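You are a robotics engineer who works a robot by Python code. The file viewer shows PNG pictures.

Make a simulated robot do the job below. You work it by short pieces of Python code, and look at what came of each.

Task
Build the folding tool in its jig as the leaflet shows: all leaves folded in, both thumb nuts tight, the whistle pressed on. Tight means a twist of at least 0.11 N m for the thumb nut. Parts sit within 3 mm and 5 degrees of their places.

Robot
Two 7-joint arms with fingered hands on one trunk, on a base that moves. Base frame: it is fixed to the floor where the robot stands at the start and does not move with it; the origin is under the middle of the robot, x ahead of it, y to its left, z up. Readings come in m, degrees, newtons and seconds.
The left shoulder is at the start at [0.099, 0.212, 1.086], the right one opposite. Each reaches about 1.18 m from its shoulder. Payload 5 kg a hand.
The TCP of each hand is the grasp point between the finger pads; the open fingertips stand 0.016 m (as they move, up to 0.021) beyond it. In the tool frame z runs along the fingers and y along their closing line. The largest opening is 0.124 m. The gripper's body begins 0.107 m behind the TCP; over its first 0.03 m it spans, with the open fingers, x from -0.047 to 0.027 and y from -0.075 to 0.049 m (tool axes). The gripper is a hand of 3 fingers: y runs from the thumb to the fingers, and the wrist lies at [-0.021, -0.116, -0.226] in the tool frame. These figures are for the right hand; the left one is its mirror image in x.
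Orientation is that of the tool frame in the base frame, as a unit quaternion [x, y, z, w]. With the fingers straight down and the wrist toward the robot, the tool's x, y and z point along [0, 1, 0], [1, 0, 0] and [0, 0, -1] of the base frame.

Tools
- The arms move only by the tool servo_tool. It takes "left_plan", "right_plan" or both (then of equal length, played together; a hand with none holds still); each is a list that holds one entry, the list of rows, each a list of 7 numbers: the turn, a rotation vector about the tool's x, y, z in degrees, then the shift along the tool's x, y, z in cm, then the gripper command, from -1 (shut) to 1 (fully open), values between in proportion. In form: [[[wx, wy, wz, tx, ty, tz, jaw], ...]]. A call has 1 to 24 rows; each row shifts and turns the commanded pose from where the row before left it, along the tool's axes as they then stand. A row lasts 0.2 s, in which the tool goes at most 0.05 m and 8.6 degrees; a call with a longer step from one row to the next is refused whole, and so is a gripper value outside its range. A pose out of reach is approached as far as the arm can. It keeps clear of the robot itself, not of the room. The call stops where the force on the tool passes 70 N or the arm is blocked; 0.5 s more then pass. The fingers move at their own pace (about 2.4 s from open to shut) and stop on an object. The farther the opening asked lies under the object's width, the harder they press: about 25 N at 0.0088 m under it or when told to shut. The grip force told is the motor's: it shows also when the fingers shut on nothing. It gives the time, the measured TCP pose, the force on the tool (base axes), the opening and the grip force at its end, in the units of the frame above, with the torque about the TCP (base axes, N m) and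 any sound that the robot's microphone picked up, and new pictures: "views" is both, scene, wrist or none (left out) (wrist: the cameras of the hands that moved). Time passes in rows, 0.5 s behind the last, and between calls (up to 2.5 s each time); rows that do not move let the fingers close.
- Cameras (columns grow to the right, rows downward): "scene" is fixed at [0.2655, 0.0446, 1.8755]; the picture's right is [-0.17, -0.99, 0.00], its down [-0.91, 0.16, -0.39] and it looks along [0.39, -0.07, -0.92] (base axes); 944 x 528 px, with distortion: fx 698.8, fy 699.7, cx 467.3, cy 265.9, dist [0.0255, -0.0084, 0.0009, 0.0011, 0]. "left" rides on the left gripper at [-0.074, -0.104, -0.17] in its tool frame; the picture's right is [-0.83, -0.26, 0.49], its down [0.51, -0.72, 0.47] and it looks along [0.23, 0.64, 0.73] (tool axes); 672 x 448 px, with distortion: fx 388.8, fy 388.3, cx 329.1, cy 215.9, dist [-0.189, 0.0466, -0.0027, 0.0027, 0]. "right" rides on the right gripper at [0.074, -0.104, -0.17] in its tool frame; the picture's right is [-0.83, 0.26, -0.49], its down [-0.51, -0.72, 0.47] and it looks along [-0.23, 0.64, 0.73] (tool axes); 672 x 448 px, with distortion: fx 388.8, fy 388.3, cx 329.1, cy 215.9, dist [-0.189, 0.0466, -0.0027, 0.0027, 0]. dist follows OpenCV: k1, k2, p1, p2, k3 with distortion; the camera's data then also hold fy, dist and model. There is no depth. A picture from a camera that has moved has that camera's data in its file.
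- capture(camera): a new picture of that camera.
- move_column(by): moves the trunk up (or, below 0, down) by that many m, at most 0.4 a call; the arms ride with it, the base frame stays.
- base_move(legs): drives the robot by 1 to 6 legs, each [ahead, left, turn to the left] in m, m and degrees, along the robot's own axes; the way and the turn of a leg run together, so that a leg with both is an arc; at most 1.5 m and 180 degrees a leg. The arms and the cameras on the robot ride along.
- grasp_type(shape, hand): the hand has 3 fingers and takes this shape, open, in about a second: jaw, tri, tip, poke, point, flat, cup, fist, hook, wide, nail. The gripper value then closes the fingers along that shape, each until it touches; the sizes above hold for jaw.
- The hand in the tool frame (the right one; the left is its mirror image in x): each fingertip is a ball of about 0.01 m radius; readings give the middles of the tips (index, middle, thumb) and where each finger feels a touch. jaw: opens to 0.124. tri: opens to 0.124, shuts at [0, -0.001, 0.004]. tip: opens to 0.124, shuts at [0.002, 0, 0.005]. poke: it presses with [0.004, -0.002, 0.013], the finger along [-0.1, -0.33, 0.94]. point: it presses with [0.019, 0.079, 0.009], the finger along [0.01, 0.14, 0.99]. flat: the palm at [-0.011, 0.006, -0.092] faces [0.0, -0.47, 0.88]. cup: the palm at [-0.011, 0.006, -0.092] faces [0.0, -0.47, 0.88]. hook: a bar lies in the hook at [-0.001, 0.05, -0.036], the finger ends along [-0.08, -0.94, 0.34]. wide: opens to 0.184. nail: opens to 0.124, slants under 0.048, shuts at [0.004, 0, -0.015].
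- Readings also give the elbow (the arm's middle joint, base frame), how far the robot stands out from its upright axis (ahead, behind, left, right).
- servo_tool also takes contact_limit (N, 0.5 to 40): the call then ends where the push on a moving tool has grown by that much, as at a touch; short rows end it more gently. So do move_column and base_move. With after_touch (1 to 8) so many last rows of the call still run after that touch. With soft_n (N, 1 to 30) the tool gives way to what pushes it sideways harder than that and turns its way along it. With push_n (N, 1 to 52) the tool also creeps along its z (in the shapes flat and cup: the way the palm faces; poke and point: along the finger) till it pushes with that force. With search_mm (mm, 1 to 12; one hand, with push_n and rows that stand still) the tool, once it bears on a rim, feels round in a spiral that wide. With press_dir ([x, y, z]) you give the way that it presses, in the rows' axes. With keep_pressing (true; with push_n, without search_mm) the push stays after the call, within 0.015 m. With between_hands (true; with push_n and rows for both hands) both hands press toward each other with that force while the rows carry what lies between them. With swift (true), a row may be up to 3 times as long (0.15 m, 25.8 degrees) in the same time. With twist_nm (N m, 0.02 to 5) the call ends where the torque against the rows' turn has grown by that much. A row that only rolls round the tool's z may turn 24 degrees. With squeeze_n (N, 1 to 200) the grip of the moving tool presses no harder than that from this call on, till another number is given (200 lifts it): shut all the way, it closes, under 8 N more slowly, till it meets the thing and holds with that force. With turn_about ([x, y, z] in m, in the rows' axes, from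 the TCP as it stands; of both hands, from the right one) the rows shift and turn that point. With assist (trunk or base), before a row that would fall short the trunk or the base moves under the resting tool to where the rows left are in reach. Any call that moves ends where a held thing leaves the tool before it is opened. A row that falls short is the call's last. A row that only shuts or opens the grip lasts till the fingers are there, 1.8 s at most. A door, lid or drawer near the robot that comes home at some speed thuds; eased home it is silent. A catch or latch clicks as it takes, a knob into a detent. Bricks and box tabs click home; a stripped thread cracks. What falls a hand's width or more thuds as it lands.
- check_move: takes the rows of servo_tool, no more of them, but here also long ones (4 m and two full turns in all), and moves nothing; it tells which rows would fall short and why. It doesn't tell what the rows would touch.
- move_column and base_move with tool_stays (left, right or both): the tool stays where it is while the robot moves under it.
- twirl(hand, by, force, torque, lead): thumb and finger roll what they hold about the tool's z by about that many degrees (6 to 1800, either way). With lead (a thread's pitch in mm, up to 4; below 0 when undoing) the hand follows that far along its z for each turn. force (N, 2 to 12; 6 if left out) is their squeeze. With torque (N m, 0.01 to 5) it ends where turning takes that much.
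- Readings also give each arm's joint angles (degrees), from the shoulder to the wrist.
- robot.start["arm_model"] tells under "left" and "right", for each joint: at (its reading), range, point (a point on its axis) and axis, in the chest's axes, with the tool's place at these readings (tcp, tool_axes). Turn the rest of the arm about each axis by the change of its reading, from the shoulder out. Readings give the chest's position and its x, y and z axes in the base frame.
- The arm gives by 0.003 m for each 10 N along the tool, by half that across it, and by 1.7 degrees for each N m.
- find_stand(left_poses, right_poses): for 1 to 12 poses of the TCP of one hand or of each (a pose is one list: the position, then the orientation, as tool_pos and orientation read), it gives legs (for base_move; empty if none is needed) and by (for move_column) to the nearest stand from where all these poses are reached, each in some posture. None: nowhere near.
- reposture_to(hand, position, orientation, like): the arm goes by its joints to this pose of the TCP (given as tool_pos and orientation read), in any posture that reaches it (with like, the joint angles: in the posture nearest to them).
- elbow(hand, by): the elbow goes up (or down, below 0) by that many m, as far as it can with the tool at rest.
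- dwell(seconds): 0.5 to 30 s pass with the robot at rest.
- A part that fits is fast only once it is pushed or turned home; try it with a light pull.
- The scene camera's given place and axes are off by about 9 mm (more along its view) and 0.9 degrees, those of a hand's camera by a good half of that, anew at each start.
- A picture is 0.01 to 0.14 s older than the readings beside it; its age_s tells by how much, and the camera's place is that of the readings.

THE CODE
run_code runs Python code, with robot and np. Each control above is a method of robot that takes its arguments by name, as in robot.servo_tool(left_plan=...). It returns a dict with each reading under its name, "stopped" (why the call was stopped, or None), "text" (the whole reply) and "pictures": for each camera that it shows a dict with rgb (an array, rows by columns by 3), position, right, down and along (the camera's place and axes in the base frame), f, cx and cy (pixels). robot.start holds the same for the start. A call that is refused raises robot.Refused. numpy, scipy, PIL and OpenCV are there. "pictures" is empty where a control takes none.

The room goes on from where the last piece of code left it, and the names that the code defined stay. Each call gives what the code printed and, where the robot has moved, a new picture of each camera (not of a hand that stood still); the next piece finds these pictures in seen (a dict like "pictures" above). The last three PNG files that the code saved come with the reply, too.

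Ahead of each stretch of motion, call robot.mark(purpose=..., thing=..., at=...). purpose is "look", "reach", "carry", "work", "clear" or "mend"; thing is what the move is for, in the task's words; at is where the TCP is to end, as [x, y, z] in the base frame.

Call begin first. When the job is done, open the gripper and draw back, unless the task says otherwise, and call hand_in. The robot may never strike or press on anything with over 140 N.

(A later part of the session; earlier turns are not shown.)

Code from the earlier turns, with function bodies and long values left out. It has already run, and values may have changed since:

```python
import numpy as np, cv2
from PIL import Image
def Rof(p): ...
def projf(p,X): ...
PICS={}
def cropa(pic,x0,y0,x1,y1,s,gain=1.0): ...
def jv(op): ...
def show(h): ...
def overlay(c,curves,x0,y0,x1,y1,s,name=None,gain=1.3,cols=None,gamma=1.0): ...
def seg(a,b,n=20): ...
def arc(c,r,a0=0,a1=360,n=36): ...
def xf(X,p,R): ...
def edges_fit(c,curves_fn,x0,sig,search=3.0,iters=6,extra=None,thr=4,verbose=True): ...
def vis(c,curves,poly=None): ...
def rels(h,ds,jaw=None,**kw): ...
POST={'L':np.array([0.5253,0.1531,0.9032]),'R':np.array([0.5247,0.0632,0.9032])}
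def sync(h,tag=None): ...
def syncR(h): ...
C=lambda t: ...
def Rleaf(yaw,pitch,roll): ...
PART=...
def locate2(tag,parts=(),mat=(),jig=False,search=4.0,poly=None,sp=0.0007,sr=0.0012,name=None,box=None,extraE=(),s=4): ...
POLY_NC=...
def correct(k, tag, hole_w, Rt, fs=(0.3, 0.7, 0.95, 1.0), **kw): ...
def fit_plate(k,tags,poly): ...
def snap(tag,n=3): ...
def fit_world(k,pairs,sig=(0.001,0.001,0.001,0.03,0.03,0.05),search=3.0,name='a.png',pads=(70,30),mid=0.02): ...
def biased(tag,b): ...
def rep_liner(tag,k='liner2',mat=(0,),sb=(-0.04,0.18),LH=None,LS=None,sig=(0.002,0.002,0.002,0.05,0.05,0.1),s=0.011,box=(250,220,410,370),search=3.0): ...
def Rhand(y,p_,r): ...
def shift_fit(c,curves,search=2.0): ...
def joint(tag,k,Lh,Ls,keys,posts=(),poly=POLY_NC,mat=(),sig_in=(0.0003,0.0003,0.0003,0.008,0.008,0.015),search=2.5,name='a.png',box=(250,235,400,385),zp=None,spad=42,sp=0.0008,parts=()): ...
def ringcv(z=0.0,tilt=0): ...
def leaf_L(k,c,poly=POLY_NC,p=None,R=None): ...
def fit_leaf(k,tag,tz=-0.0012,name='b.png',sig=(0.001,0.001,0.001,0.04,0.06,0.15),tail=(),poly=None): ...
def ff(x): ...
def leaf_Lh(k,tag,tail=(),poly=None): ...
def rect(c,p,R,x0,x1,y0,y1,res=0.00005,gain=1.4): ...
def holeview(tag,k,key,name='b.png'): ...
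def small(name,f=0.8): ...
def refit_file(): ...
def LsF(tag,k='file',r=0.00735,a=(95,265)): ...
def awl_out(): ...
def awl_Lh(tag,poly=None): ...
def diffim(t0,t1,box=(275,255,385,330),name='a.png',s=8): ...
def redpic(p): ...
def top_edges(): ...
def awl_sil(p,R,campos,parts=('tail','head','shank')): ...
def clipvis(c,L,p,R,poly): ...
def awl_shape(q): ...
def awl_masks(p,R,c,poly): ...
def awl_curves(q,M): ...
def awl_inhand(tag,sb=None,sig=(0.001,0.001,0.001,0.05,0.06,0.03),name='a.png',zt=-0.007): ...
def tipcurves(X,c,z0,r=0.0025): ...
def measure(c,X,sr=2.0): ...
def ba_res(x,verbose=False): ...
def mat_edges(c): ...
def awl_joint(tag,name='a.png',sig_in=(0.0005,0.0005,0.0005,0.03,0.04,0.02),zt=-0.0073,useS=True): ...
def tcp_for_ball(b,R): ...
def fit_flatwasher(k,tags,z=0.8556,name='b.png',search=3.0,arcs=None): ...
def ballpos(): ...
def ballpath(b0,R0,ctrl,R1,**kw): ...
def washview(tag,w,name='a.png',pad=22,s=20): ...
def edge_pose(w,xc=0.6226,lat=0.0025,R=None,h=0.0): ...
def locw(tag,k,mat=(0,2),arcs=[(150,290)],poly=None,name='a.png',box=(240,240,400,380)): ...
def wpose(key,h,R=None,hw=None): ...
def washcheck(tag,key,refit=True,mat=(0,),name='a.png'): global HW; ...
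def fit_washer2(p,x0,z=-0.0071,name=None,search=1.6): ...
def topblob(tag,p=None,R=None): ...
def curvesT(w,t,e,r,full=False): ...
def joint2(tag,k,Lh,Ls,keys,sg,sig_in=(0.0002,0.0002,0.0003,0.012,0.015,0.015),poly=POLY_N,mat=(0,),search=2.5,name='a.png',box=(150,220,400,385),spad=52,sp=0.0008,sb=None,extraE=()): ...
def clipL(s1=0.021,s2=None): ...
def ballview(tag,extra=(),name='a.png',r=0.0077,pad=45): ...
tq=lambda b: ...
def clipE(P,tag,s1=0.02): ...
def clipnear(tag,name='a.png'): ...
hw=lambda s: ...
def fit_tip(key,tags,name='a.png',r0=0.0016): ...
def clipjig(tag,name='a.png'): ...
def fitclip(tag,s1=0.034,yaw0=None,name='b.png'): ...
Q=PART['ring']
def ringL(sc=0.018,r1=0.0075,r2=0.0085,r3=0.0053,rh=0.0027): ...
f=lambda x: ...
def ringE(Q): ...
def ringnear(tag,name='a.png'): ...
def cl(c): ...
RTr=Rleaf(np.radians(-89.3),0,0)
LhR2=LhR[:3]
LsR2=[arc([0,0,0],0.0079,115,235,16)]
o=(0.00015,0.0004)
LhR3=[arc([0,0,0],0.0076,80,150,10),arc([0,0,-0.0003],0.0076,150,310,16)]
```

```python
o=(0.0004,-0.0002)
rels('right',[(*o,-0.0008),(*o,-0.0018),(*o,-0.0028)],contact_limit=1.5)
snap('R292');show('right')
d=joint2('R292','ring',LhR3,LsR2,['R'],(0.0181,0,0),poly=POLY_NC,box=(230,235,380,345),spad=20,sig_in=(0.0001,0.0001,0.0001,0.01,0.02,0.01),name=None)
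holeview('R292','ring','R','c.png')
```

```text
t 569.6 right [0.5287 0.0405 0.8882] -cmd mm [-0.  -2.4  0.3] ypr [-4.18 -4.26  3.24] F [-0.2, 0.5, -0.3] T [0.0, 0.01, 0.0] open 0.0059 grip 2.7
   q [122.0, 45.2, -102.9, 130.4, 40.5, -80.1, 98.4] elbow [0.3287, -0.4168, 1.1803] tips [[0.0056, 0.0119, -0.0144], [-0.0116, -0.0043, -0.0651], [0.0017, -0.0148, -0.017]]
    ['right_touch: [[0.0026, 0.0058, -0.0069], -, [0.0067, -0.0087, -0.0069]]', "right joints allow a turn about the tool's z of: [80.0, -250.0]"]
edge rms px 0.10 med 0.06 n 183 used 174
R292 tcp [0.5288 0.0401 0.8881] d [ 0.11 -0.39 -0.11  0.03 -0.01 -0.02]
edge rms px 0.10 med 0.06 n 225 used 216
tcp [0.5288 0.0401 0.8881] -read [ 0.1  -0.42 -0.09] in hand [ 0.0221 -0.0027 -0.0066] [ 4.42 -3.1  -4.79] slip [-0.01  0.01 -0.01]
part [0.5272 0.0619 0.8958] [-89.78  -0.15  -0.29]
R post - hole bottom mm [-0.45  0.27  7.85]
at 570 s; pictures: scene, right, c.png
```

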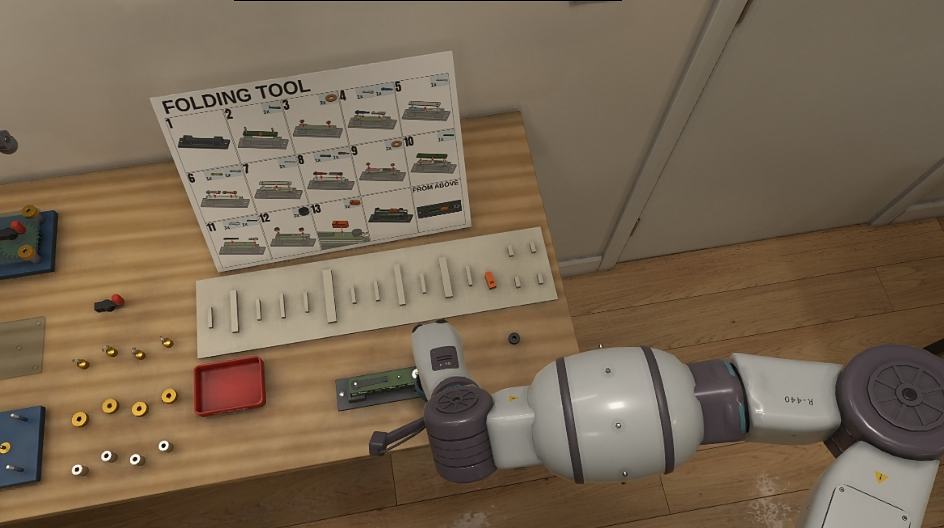

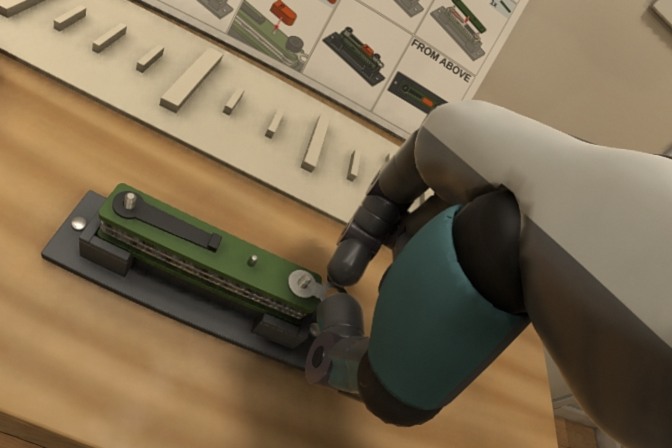

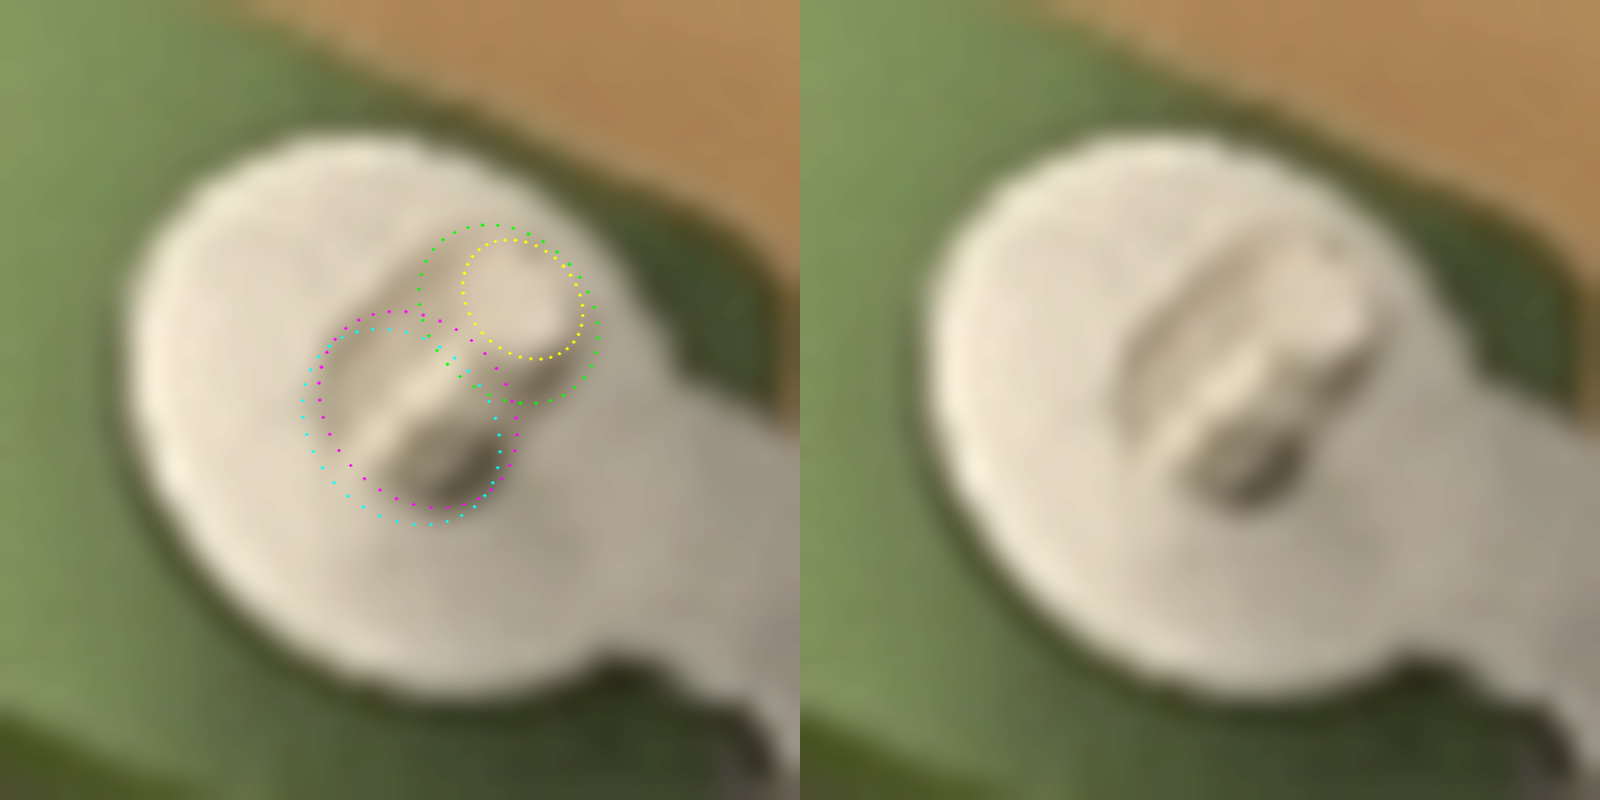

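```python
o=(-0.00035,0.00045)
rels('right',[(*o,-0.0002),(*o,-0.0009),(*o,-0.0016)],contact_limit=1.2)
snap('R293');show('right')
d=joint2('R293','ring',LhR3,LsR2,['R'],(0.0181,0,0),poly=POLY_NC,box=(230,235,380,345),spad=20,sig_in=(0.0001,0.0001,0.0001,0.02,0.05,0.02),name=None)
holeview('R293','ring','R','c.png')
diffim('R292','R293',box=(275,255,375,325),s=7,name='b.png')
```

```text
!! stopped in row 3 (right hand): the force on the tool changed by as much as was asked; the commanded pose now lies on the row's line, as far along as the tool got []
t 571.0 right [0.528  0.0406 0.8871] -cmd mm [-0.4 -2.8  0.8] ypr [-4.18 -4.26  3.24] F [-0.5, -0.4, 0.7] T [0.01, 0.0, 0.0] open 0.006 grip 4.0
   q [121.8, 45.2, -102.9, 130.5, 40.3, -80.1, 98.5] elbow [0.3249, -0.4148, 1.1771] tips [[0.0056, 0.0119, -0.0144], [-0.0119, -0.004, -0.0633], [0.003, -0.0142, -0.0168]]
    ['right_touch: [[0.0036, 0.0053, -0.0062], -, [0.0057, -0.0084, -0.0086]]', "right joints allow a turn about the tool's z of: [80.0, -250.0]", "stopped in row 3 (right hand): the force on the tool changed by as much as was asked; the commanded pose now lies on the row's line, as far along as the tool got"]
edge rms px 0.10 med 0.08 n 183 used 178
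R293 tcp [0.5281 0.0403 0.8868] d [ 0.09 -0.31 -0.28  0.03 -0.   -0.02]
edge rms px 0.11 med 0.07 n 225 used 221
tcp [0.5281 0.0403 0.8868] -read [ 0.08 -0.34 -0.27] in hand [ 0.0221 -0.0021 -0.0071] [ 2.89 -1.68 -5.42] slip [ 0.01  0.04 -0.01]
part [0.5269 0.0621 0.895 ] [-91.2    1.38  -1.  ]
R post - hole bottom mm [-0.2   0.06  8.62]
at 571 s; pictures: scene, c.png, b.png
```

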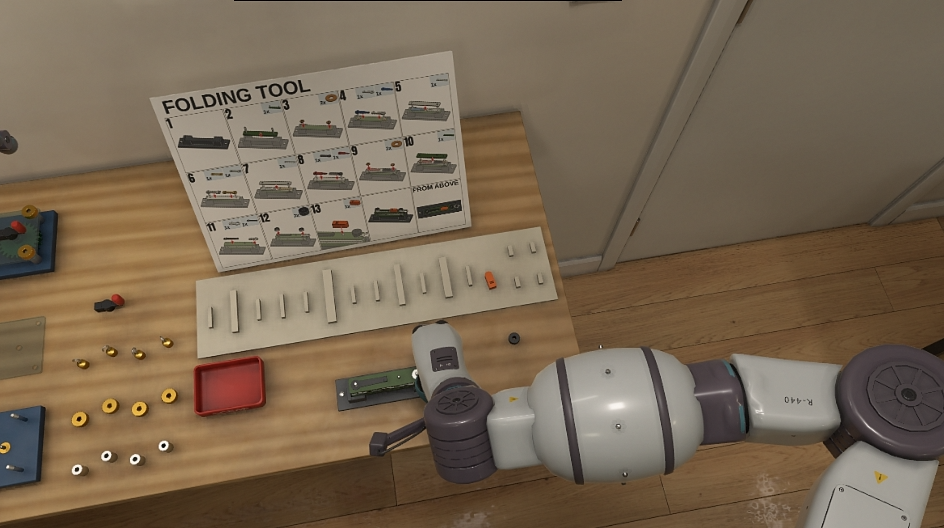

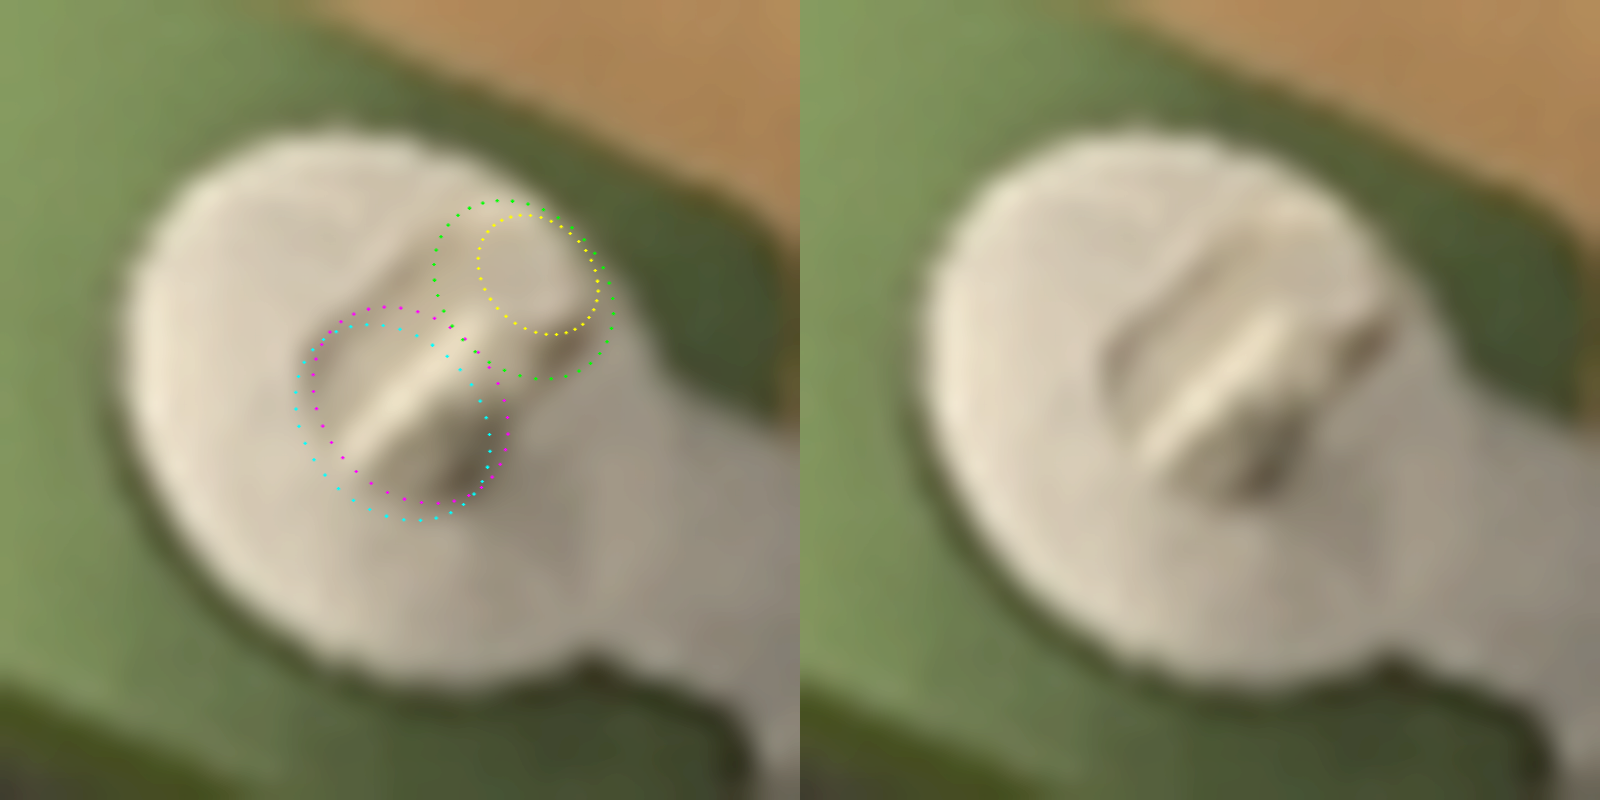

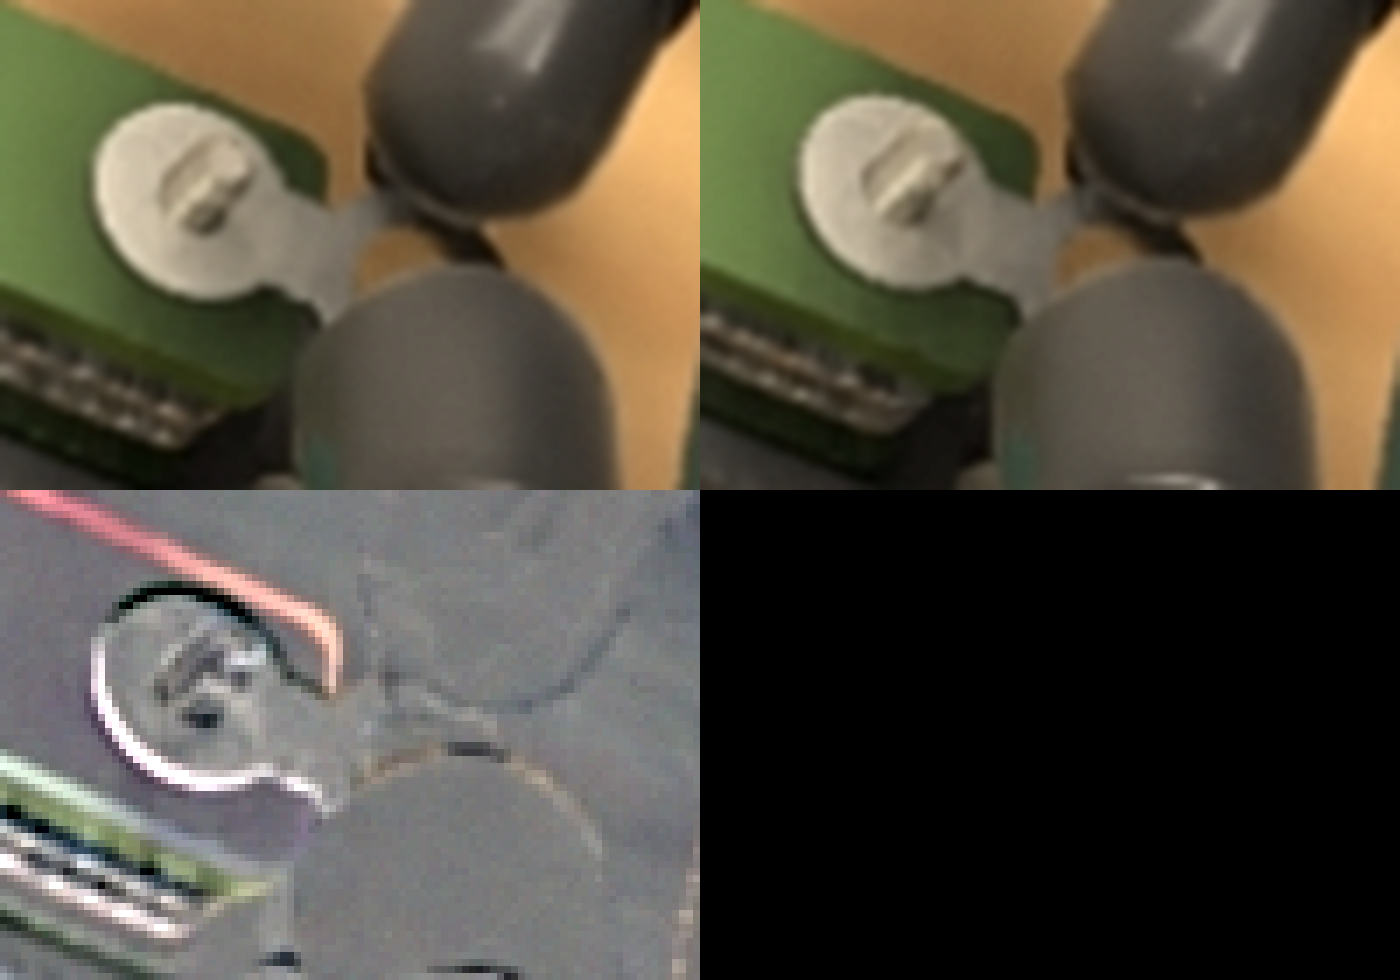

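```python
tags=['R274','R270','R268','R265','R264','R267']
cams=[C(t) for t in tags]
def f(x):
    out=[]
    for c in cams:
        X=np.array([0.5267,0.1524,0.8925])+x[:3];d=c['position']-X;a=np.degrees(np.arctan2(d[1],d[0]))
        out.append([arc(X,x[3],a-100,a+100,16)])
    return out
x=edges_fit(cams,f,[0,0,0.0003,0.003],[0.001,0.001,0.001,0.0003],search=1.5);print(x*1000)
ims=[]
for c,cv in zip(cams,f(x)):
    u,v=np.round(projf(c,[0.5267,0.1524,0.895])[0]).astype(int);u=int(np.clip(u,18,653));ims.append(overlay(c,cv,u-18,v-18,u+18,v+18,8,gain=1.5,gamma=0.8,cols=[(255,0,255)]))
Image.fromarray(np.hstack(ims)).save('a.png')
# far silhouettes of the scale's top
A=['R279','R281','R288','R292'];B=['R265','R264','R268','R274','R282','R286']
cams=[C(t) for t in A+B]
def g(x):
    out=[]
    for t,c in zip(A+B,cams):
        sg=1 if t in A else -1
        X=seg([0.5267+x[0]+sg*x[1],0.157,0.8925+x[2]],[0.5267+x[0]+x[4]+sg*x[1],0.060,0.8925+x[2]+x[3]],60)
        m=vis(c,[X],POLY_NC+[[(280,260),(325,260),(325,305),(280,305)]]*(t in('R288','R292')))[0];idx=np.where(m)[0];s_=max(np.split(idx,np.where(np.diff(idx)>1)[0]+1),key=len)
        out.append([X[s_]])
    return out
M=[[len(q[0])] for q in g([0,0.0105,0,0,0])];print(M)
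IDX=[]
for t,c in zip(A+B,cams):
    sg=1 if t in A else -1;X=seg([0.5267+sg*0.0105,0.157,0.8925],[0.5267+sg*0.0105,0.060,0.8925],60)
    m=vis(c,[X],POLY_NC+[[(280,260),(325,260),(325,305),(280,305)]]*(t in('R288','R292')))[0];idx=np.where(m)[0];IDX.append(max(np.split(idx,np.where(np.diff(idx)>1)[0]+1),key=len))
g2=lambda x:[[seg([0.5267+x[0]+(1 if t in A else -1)*x[1],0.157,0.8925+x[2]],[0.5267+x[0]+x[4]+(1 if t in A else -1)*x[1],0.060,0.8925+x[2]+x[3]],60)[i]] for t,i in zip(A+B,IDX)]
x=edges_fit(cams,g2,[0,0.0105,0,0,0],[0.001,0.002,0.002,0.001,0.001],search=2.5);print('dx,hw,dz,dz R-L,dx R-L',x*1000)
for t,c in zip(A+B,cams): d=c['position']-[0.5267,0.12,0.893];print(t,np.round(np.degrees(np.arctan2(d[0],d[2])),1),end='; ')
```

```text
edge rms px 0.28 med 0.20 n 96 used 86
[ 0.446  -0.2527  0.7174  2.5573]
[[3], [27], [54], [51], [50], [14], [23], [14], [18], [19]]
edge rms px 0.13 med 0.09 n 273 used 273
dx,hw,dz,dz R-L,dx R-L [-0.054  10.4835  1.7453  0.309   0.0718]
R279 -28.9; R281 -28.5; R288 -32.0; R292 -33.3; R265 10.8; R264 21.5; R268 19.5; R274 11.9; R282 32.9; R286 32.2;
at 571 s; pictures: a.png
```

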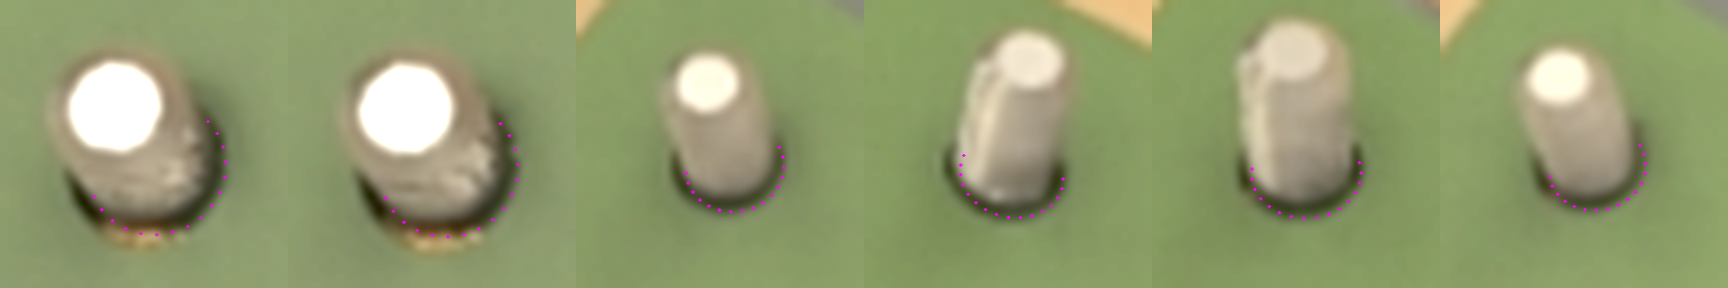

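```python
def gcam(t):
    c=dict(C(t));im=c['rgb'].astype(np.float32);g=np.clip((im[...,1]-0.6*im[...,0]-0.4*im[...,2])*4+20,0,255);c['rgb']=np.repeat(g[...,None],3,2).astype(np.uint8);return c
tags=['R274','R270','R268','R265','R264','R267','R260','R259']
cams=[gcam(t) for t in tags]
def f(x):
    out=[]
    for c in cams:
        X=np.array([0.5267,0.1524,0.8925])+x[:3];d=c['position']-X;a=np.degrees(np.arctan2(d[1],d[0]))
        out.append([arc(X,x[3],a-100,a+100,16)])
    return out
x=edges_fit(cams,f,[0,-0.0004,0.0005,0.003],[0.001,0.001,0.002,0.0005],search=1.5);print(x*1000)
ims=[]
for c,cv in zip(cams,f(x)):
    u,v=np.round(projf(c,[0.5267,0.1524,0.895])[0]).astype(int);u=int(np.clip(u,18,653));ims.append(overlay(c,cv,u-18,v-18,u+18,v+18,6,gain=2.0,cols=[(255,0,255)]))
print([np.round(o[[0,-1]],4).tolist() for o in PART['top']['out']])
# clip, both sides
P=PART['clip']
A=['R288','R289','R292','R293','R281'];B=['R282','R283','R286']
cs=[gcam(t) for t in A+B]
def h(x):
    p=np.array([0.5267,0.153,0.895])+x[:3];R=Rleaf(np.radians(-90)+x[3],x[4],x[5]);out=[]
    for t in A+B:
        sg=1 if t in A else -1;s1=0.034 if t in('R281','R282','R283') else 0.038;w=x[6];th=x[7]
        cv=[seg([0.009,sg*(hw(0.009)+w),0],[s1,sg*(hw(s1)+w),0],14),seg([0.009,-sg*(hw(0.009)+w),-th],[s1,-sg*(hw(s1)+w),-th],14)]
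        cv+=[arc([0,0,0],0.0074+x[8],100,150,6),arc([0,0,-th],0.0074+x[8],200,305,10)] if sg>0 else [arc([0,0,-th],0.0074+x[8],50,120,8),arc([0,0,0],0.0074+x[8],150,195,6),arc([0,0,0],0.0074+x[8],270,310,5)]
        out.append([xf(X,p,R) for X in cv])
    return out
y=edges_fit(cs,h,[0,0,0,0,0,0,0,0.001,0],[0.001,0.001,0.002,0.05,0.05,0.05,0.0003,0.0002,0.0003],search=2);print('clip',np.array([0.5267,0.153,0.895])+y[:3],np.degrees(y[3:6]),y[6:]*1000)
im2=[]
for c,cv in list(zip(cs,h(y)))[2::2]:
    u,v=np.round(projf(c,[0.5267,0.135,0.895])[0]).astype(int);u=int(np.clip(u,72,599));im2.append(overlay(c,cv,u-72,v-72,u+72,v+72,4,gain=2.0,cols=[(255,0,255)]*9))
Image.fromarray(np.vstack([np.hstack(ims),np.hstack(im2)])).save('a.png')
```

```text
edge rms px 0.26 med 0.21 n 128 used 128
[ 0.2361 -0.5314  1.6175  2.8271]
[[[-0.008, -0.011, 0.0], [0.098, -0.011, 0.0]], [[0.101, -0.008, 0.0], [0.101, 0.008, 0.0]], [[0.098, 0.011, 0.0], [-0.008, 0.011, 0.0]], [[-0.011, 0.008, 0.0], [-0.011, -0.008, 0.0]]]
edge rms px 0.22 med 0.15 n 361 used 357
clip [0.5266 0.1529 0.8955] [ 1.3889 -0.4237 -0.0276] [0.2719 0.9815 0.0684]
at 571 s; pictures: a.png
```

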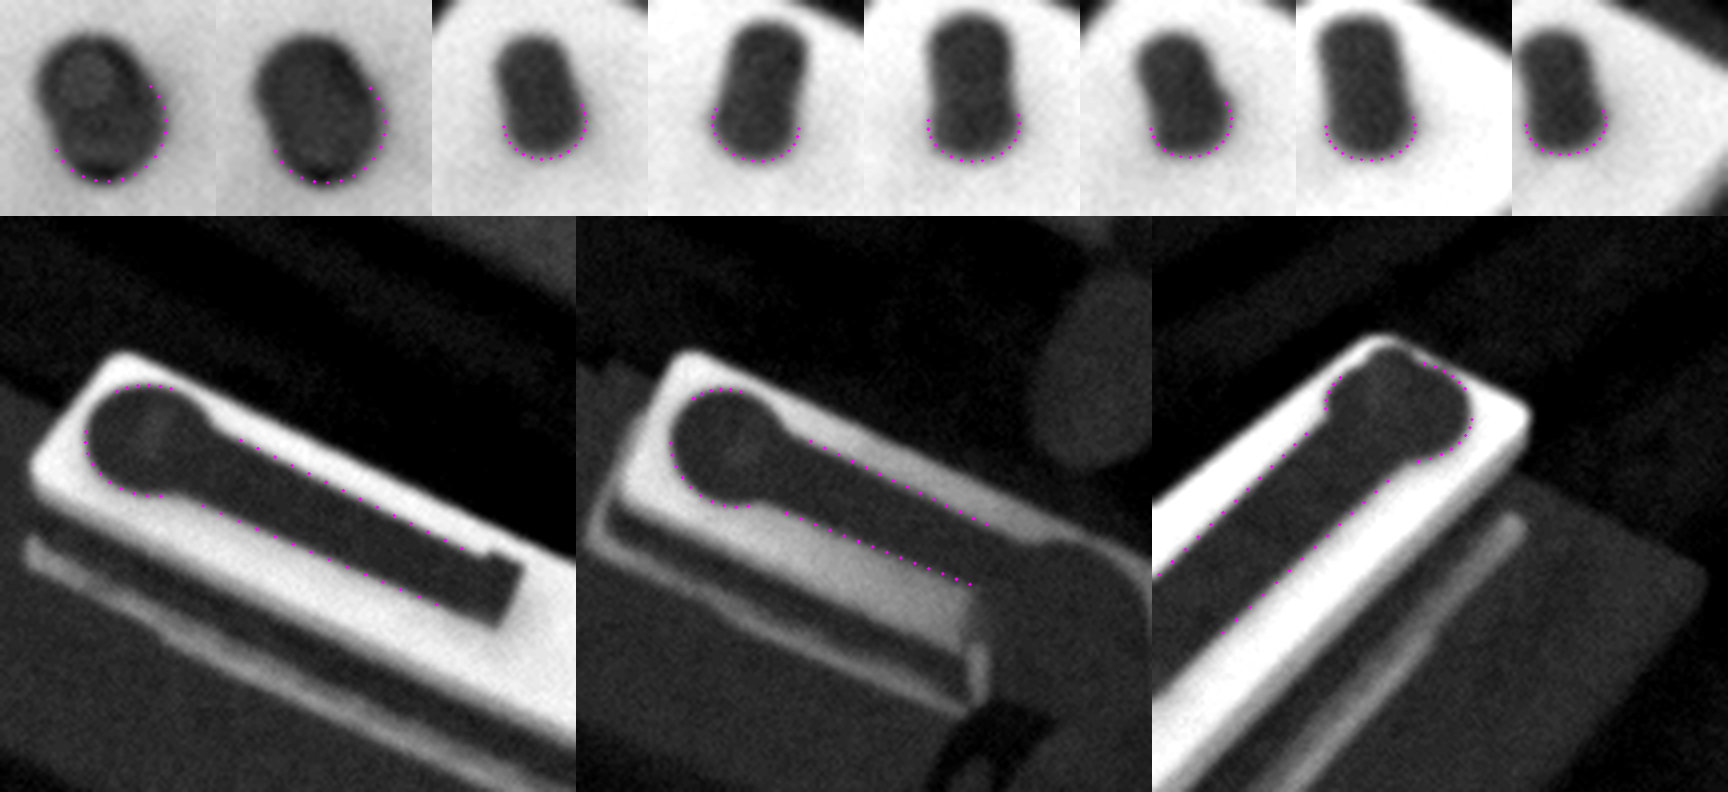

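```python
STACKZ=0.8942;P['p']=np.array([0.5266,0.1529,0.8954]);P['R']=Rleaf(np.radians(-88.8),0,0)
robot.mark(purpose='clear',thing='ring',at=[0.528,0.040,0.895])
sync('right');syncR('right')
rels('right',[(0,0,0),(0,0,0),(0,0,0),(0,0,0.001),(0,0,0.004),(0,0,0.008)],[jv(0.013),jv(0.018),jv(0.023),jv(0.025),jv(0.025),jv(0.025)],squeeze_n=200)
show('right');snap('R294')
locate2('R294',mat=(0,),jig=True,poly=POLY_NC)
Q['p']=np.array([0.5267,0.0622,0.8953]);Q['R']=Rleaf(np.radians(-90),0,0)
LwR=[arc([0,0,0],0.0076,100,150,8),arc([0,0,-0.0004],0.0076,150,310,16),arc([0.0181,0,0],0.0086,-10,135,16),arc([0.0181,0,0],0.0051,-10,250,20)]
fit_world('ring',[('R294',LwR)],sig=(0.0004,0.0004,0.0003,0.1,0.02,0.005),search=3,pads=(45,22),mid=0.01,name='a.png')
```

```text
t 573.9 right [0.5287 0.04   0.8952] -cmd mm [ 0.7 -0.6  0.1] ypr [-4.18 -4.26  3.24] F [-0.2, -0.2, -0.3] T [-0.01, 0.0, -0.01] open 0.0243 grip 0.1
   q [122.3, 45.3, -102.3, 130.6, 41.2, -80.5, 98.1] elbow [0.3274, -0.4173, 1.1816] tips [[0.0039, 0.0225, -0.014], [-0.0123, -0.004, -0.0573], [0.0026, -0.0234, -0.0167]]
    ["right joints allow a turn about the tool's z of: [80.0, -250.0]"]
edge rms px 0.11 med 0.07 n 185 used 177
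R294 tcp [0.5285 0.0403 0.8952] d [-0.23  0.29 -0.01  0.04 -0.02 -0.02]
edge rms px 0.13 med 0.12 n 60 used 54
ring [0.5266 0.0622 0.8951] ypr [-91.89   1.54  -0.07]
at 574 s; pictures: scene, right, a.png
```

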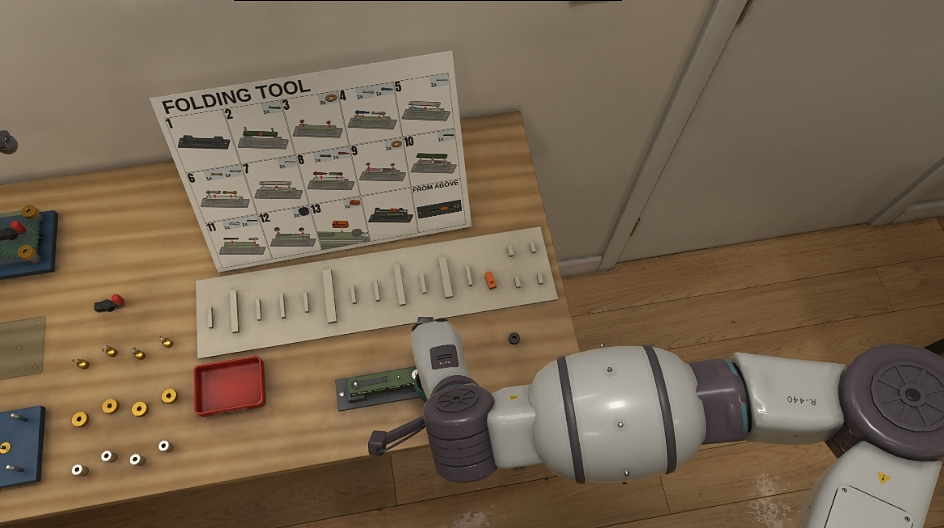

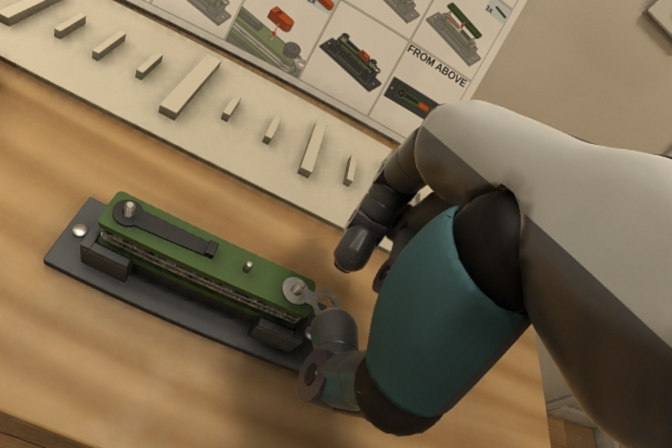

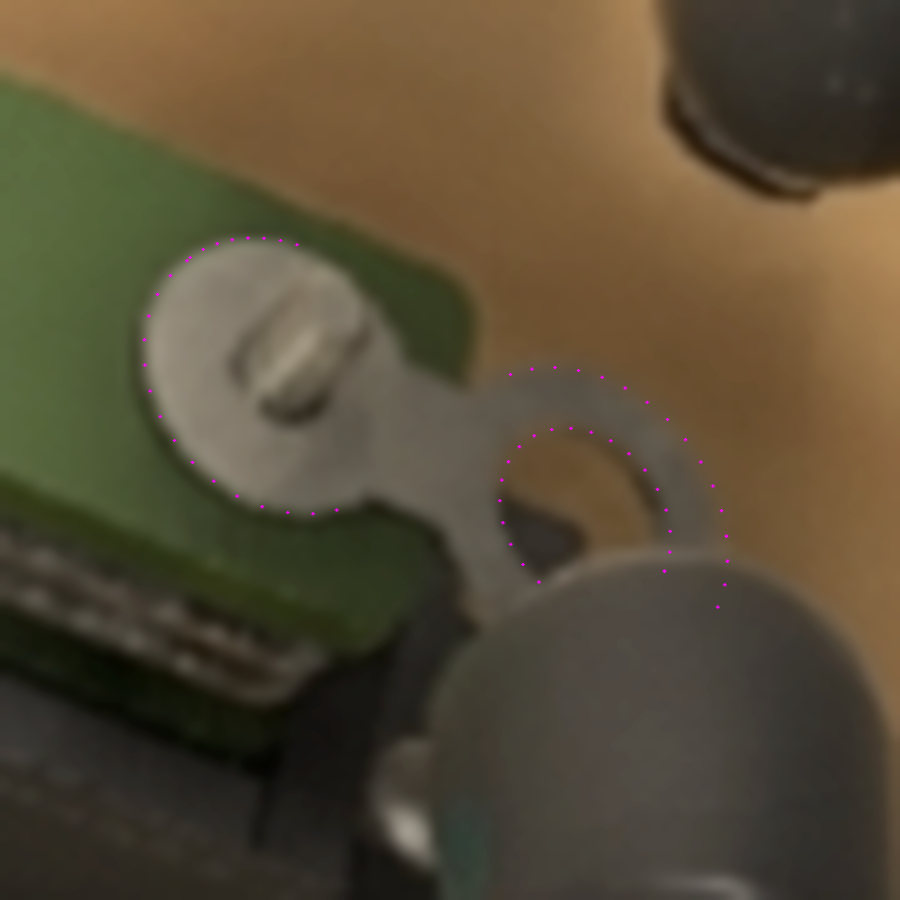

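```python
NUT={'a':np.array([0.567,-0.096,0.8505]),'b':np.array([0.478,-0.157,0.8505])}
for k,X in NUT.items():
    L=[]
    for t,p in PICS.items():
        if p.get('cam')=='right':
            c=C(t);u,v=projf(c,X+[0,0,0.005])[0];dist=np.linalg.norm(X-c['position']);fw=((X-c['position'])@Rof(c))[2]/dist
            if fw>0.7 and 25<u<647 and 25<v<423 and dist<0.33 and not (u>315 and v>100 and u<560): L.append((round(dist,3),t,int(u),int(v)))
    L.sort();print(k,L[:14])
    ims=[np.ascontiguousarray(cropa(PICS[t],u-25,v-25,u+25,v+25,6,2.2)) for d_,t,u,v in L[:12]]
    for im,l in zip(ims,L): cv2.putText(im,l[1],(5,20),cv2.FONT_HERSHEY_SIMPLEX,0.6,(255,0,255),2)
    ims+=[ims[0]*0]*(12-len(ims))
    Image.fromarray(np.vstack([np.hstack(ims[:6]),np.hstack(ims[6:])])).save(k+'.png')
Image.fromarray(np.vstack([cropa(PICS['R288'],150,0,470,130,6,1.4),cropa(PICS['R275'],180,0,500,130,6,1.4)])).save('c.png')
```

```text
a [(np.float64(0.186), 'R178', 44, 301), (np.float64(0.187), 'R179', 52, 300), (np.float64(0.188), 'R180', 52, 301), (np.float64(0.189), 'R204', 202, 419), (np.float64(0.192), 'R205', 236, 414), (np.float64(0.194), 'R181', 53, 308), (np.float64(0.198), 'R177', 60, 318), (np.float64(0.211), 'R210', 202, 221), (np.float64(0.219), 'R233', 261, 150), (np.float64(0.221), 'R230', 260, 151), (np.float64(0.221), 'R231', 261, 152), (np.float64(0.222), 'R232', 259, 152), (np.float64(0.223), 'R209', 94, 154), (np.float64(0.224), 'R229', 262, 151)]
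b [(np.float64(0.24), 'R33', 26, 149), (np.float64(0.249), 'R35', 27, 152), (np.float64(0.252), 'R212', 37, 87), (np.float64(0.254), 'R211', 41, 92), (np.float64(0.254), 'R214', 111, 88), (np.float64(0.255), 'R213', 109, 85), (np.float64(0.283), 'R220', 376, 96), (np.float64(0.287), 'R219', 374, 99), (np.float64(0.291), 'R215', 208, 131), (np.float64(0.302), 'R227', 235, 28)]
at 574 s; pictures: a.png, b.png, c.png
```

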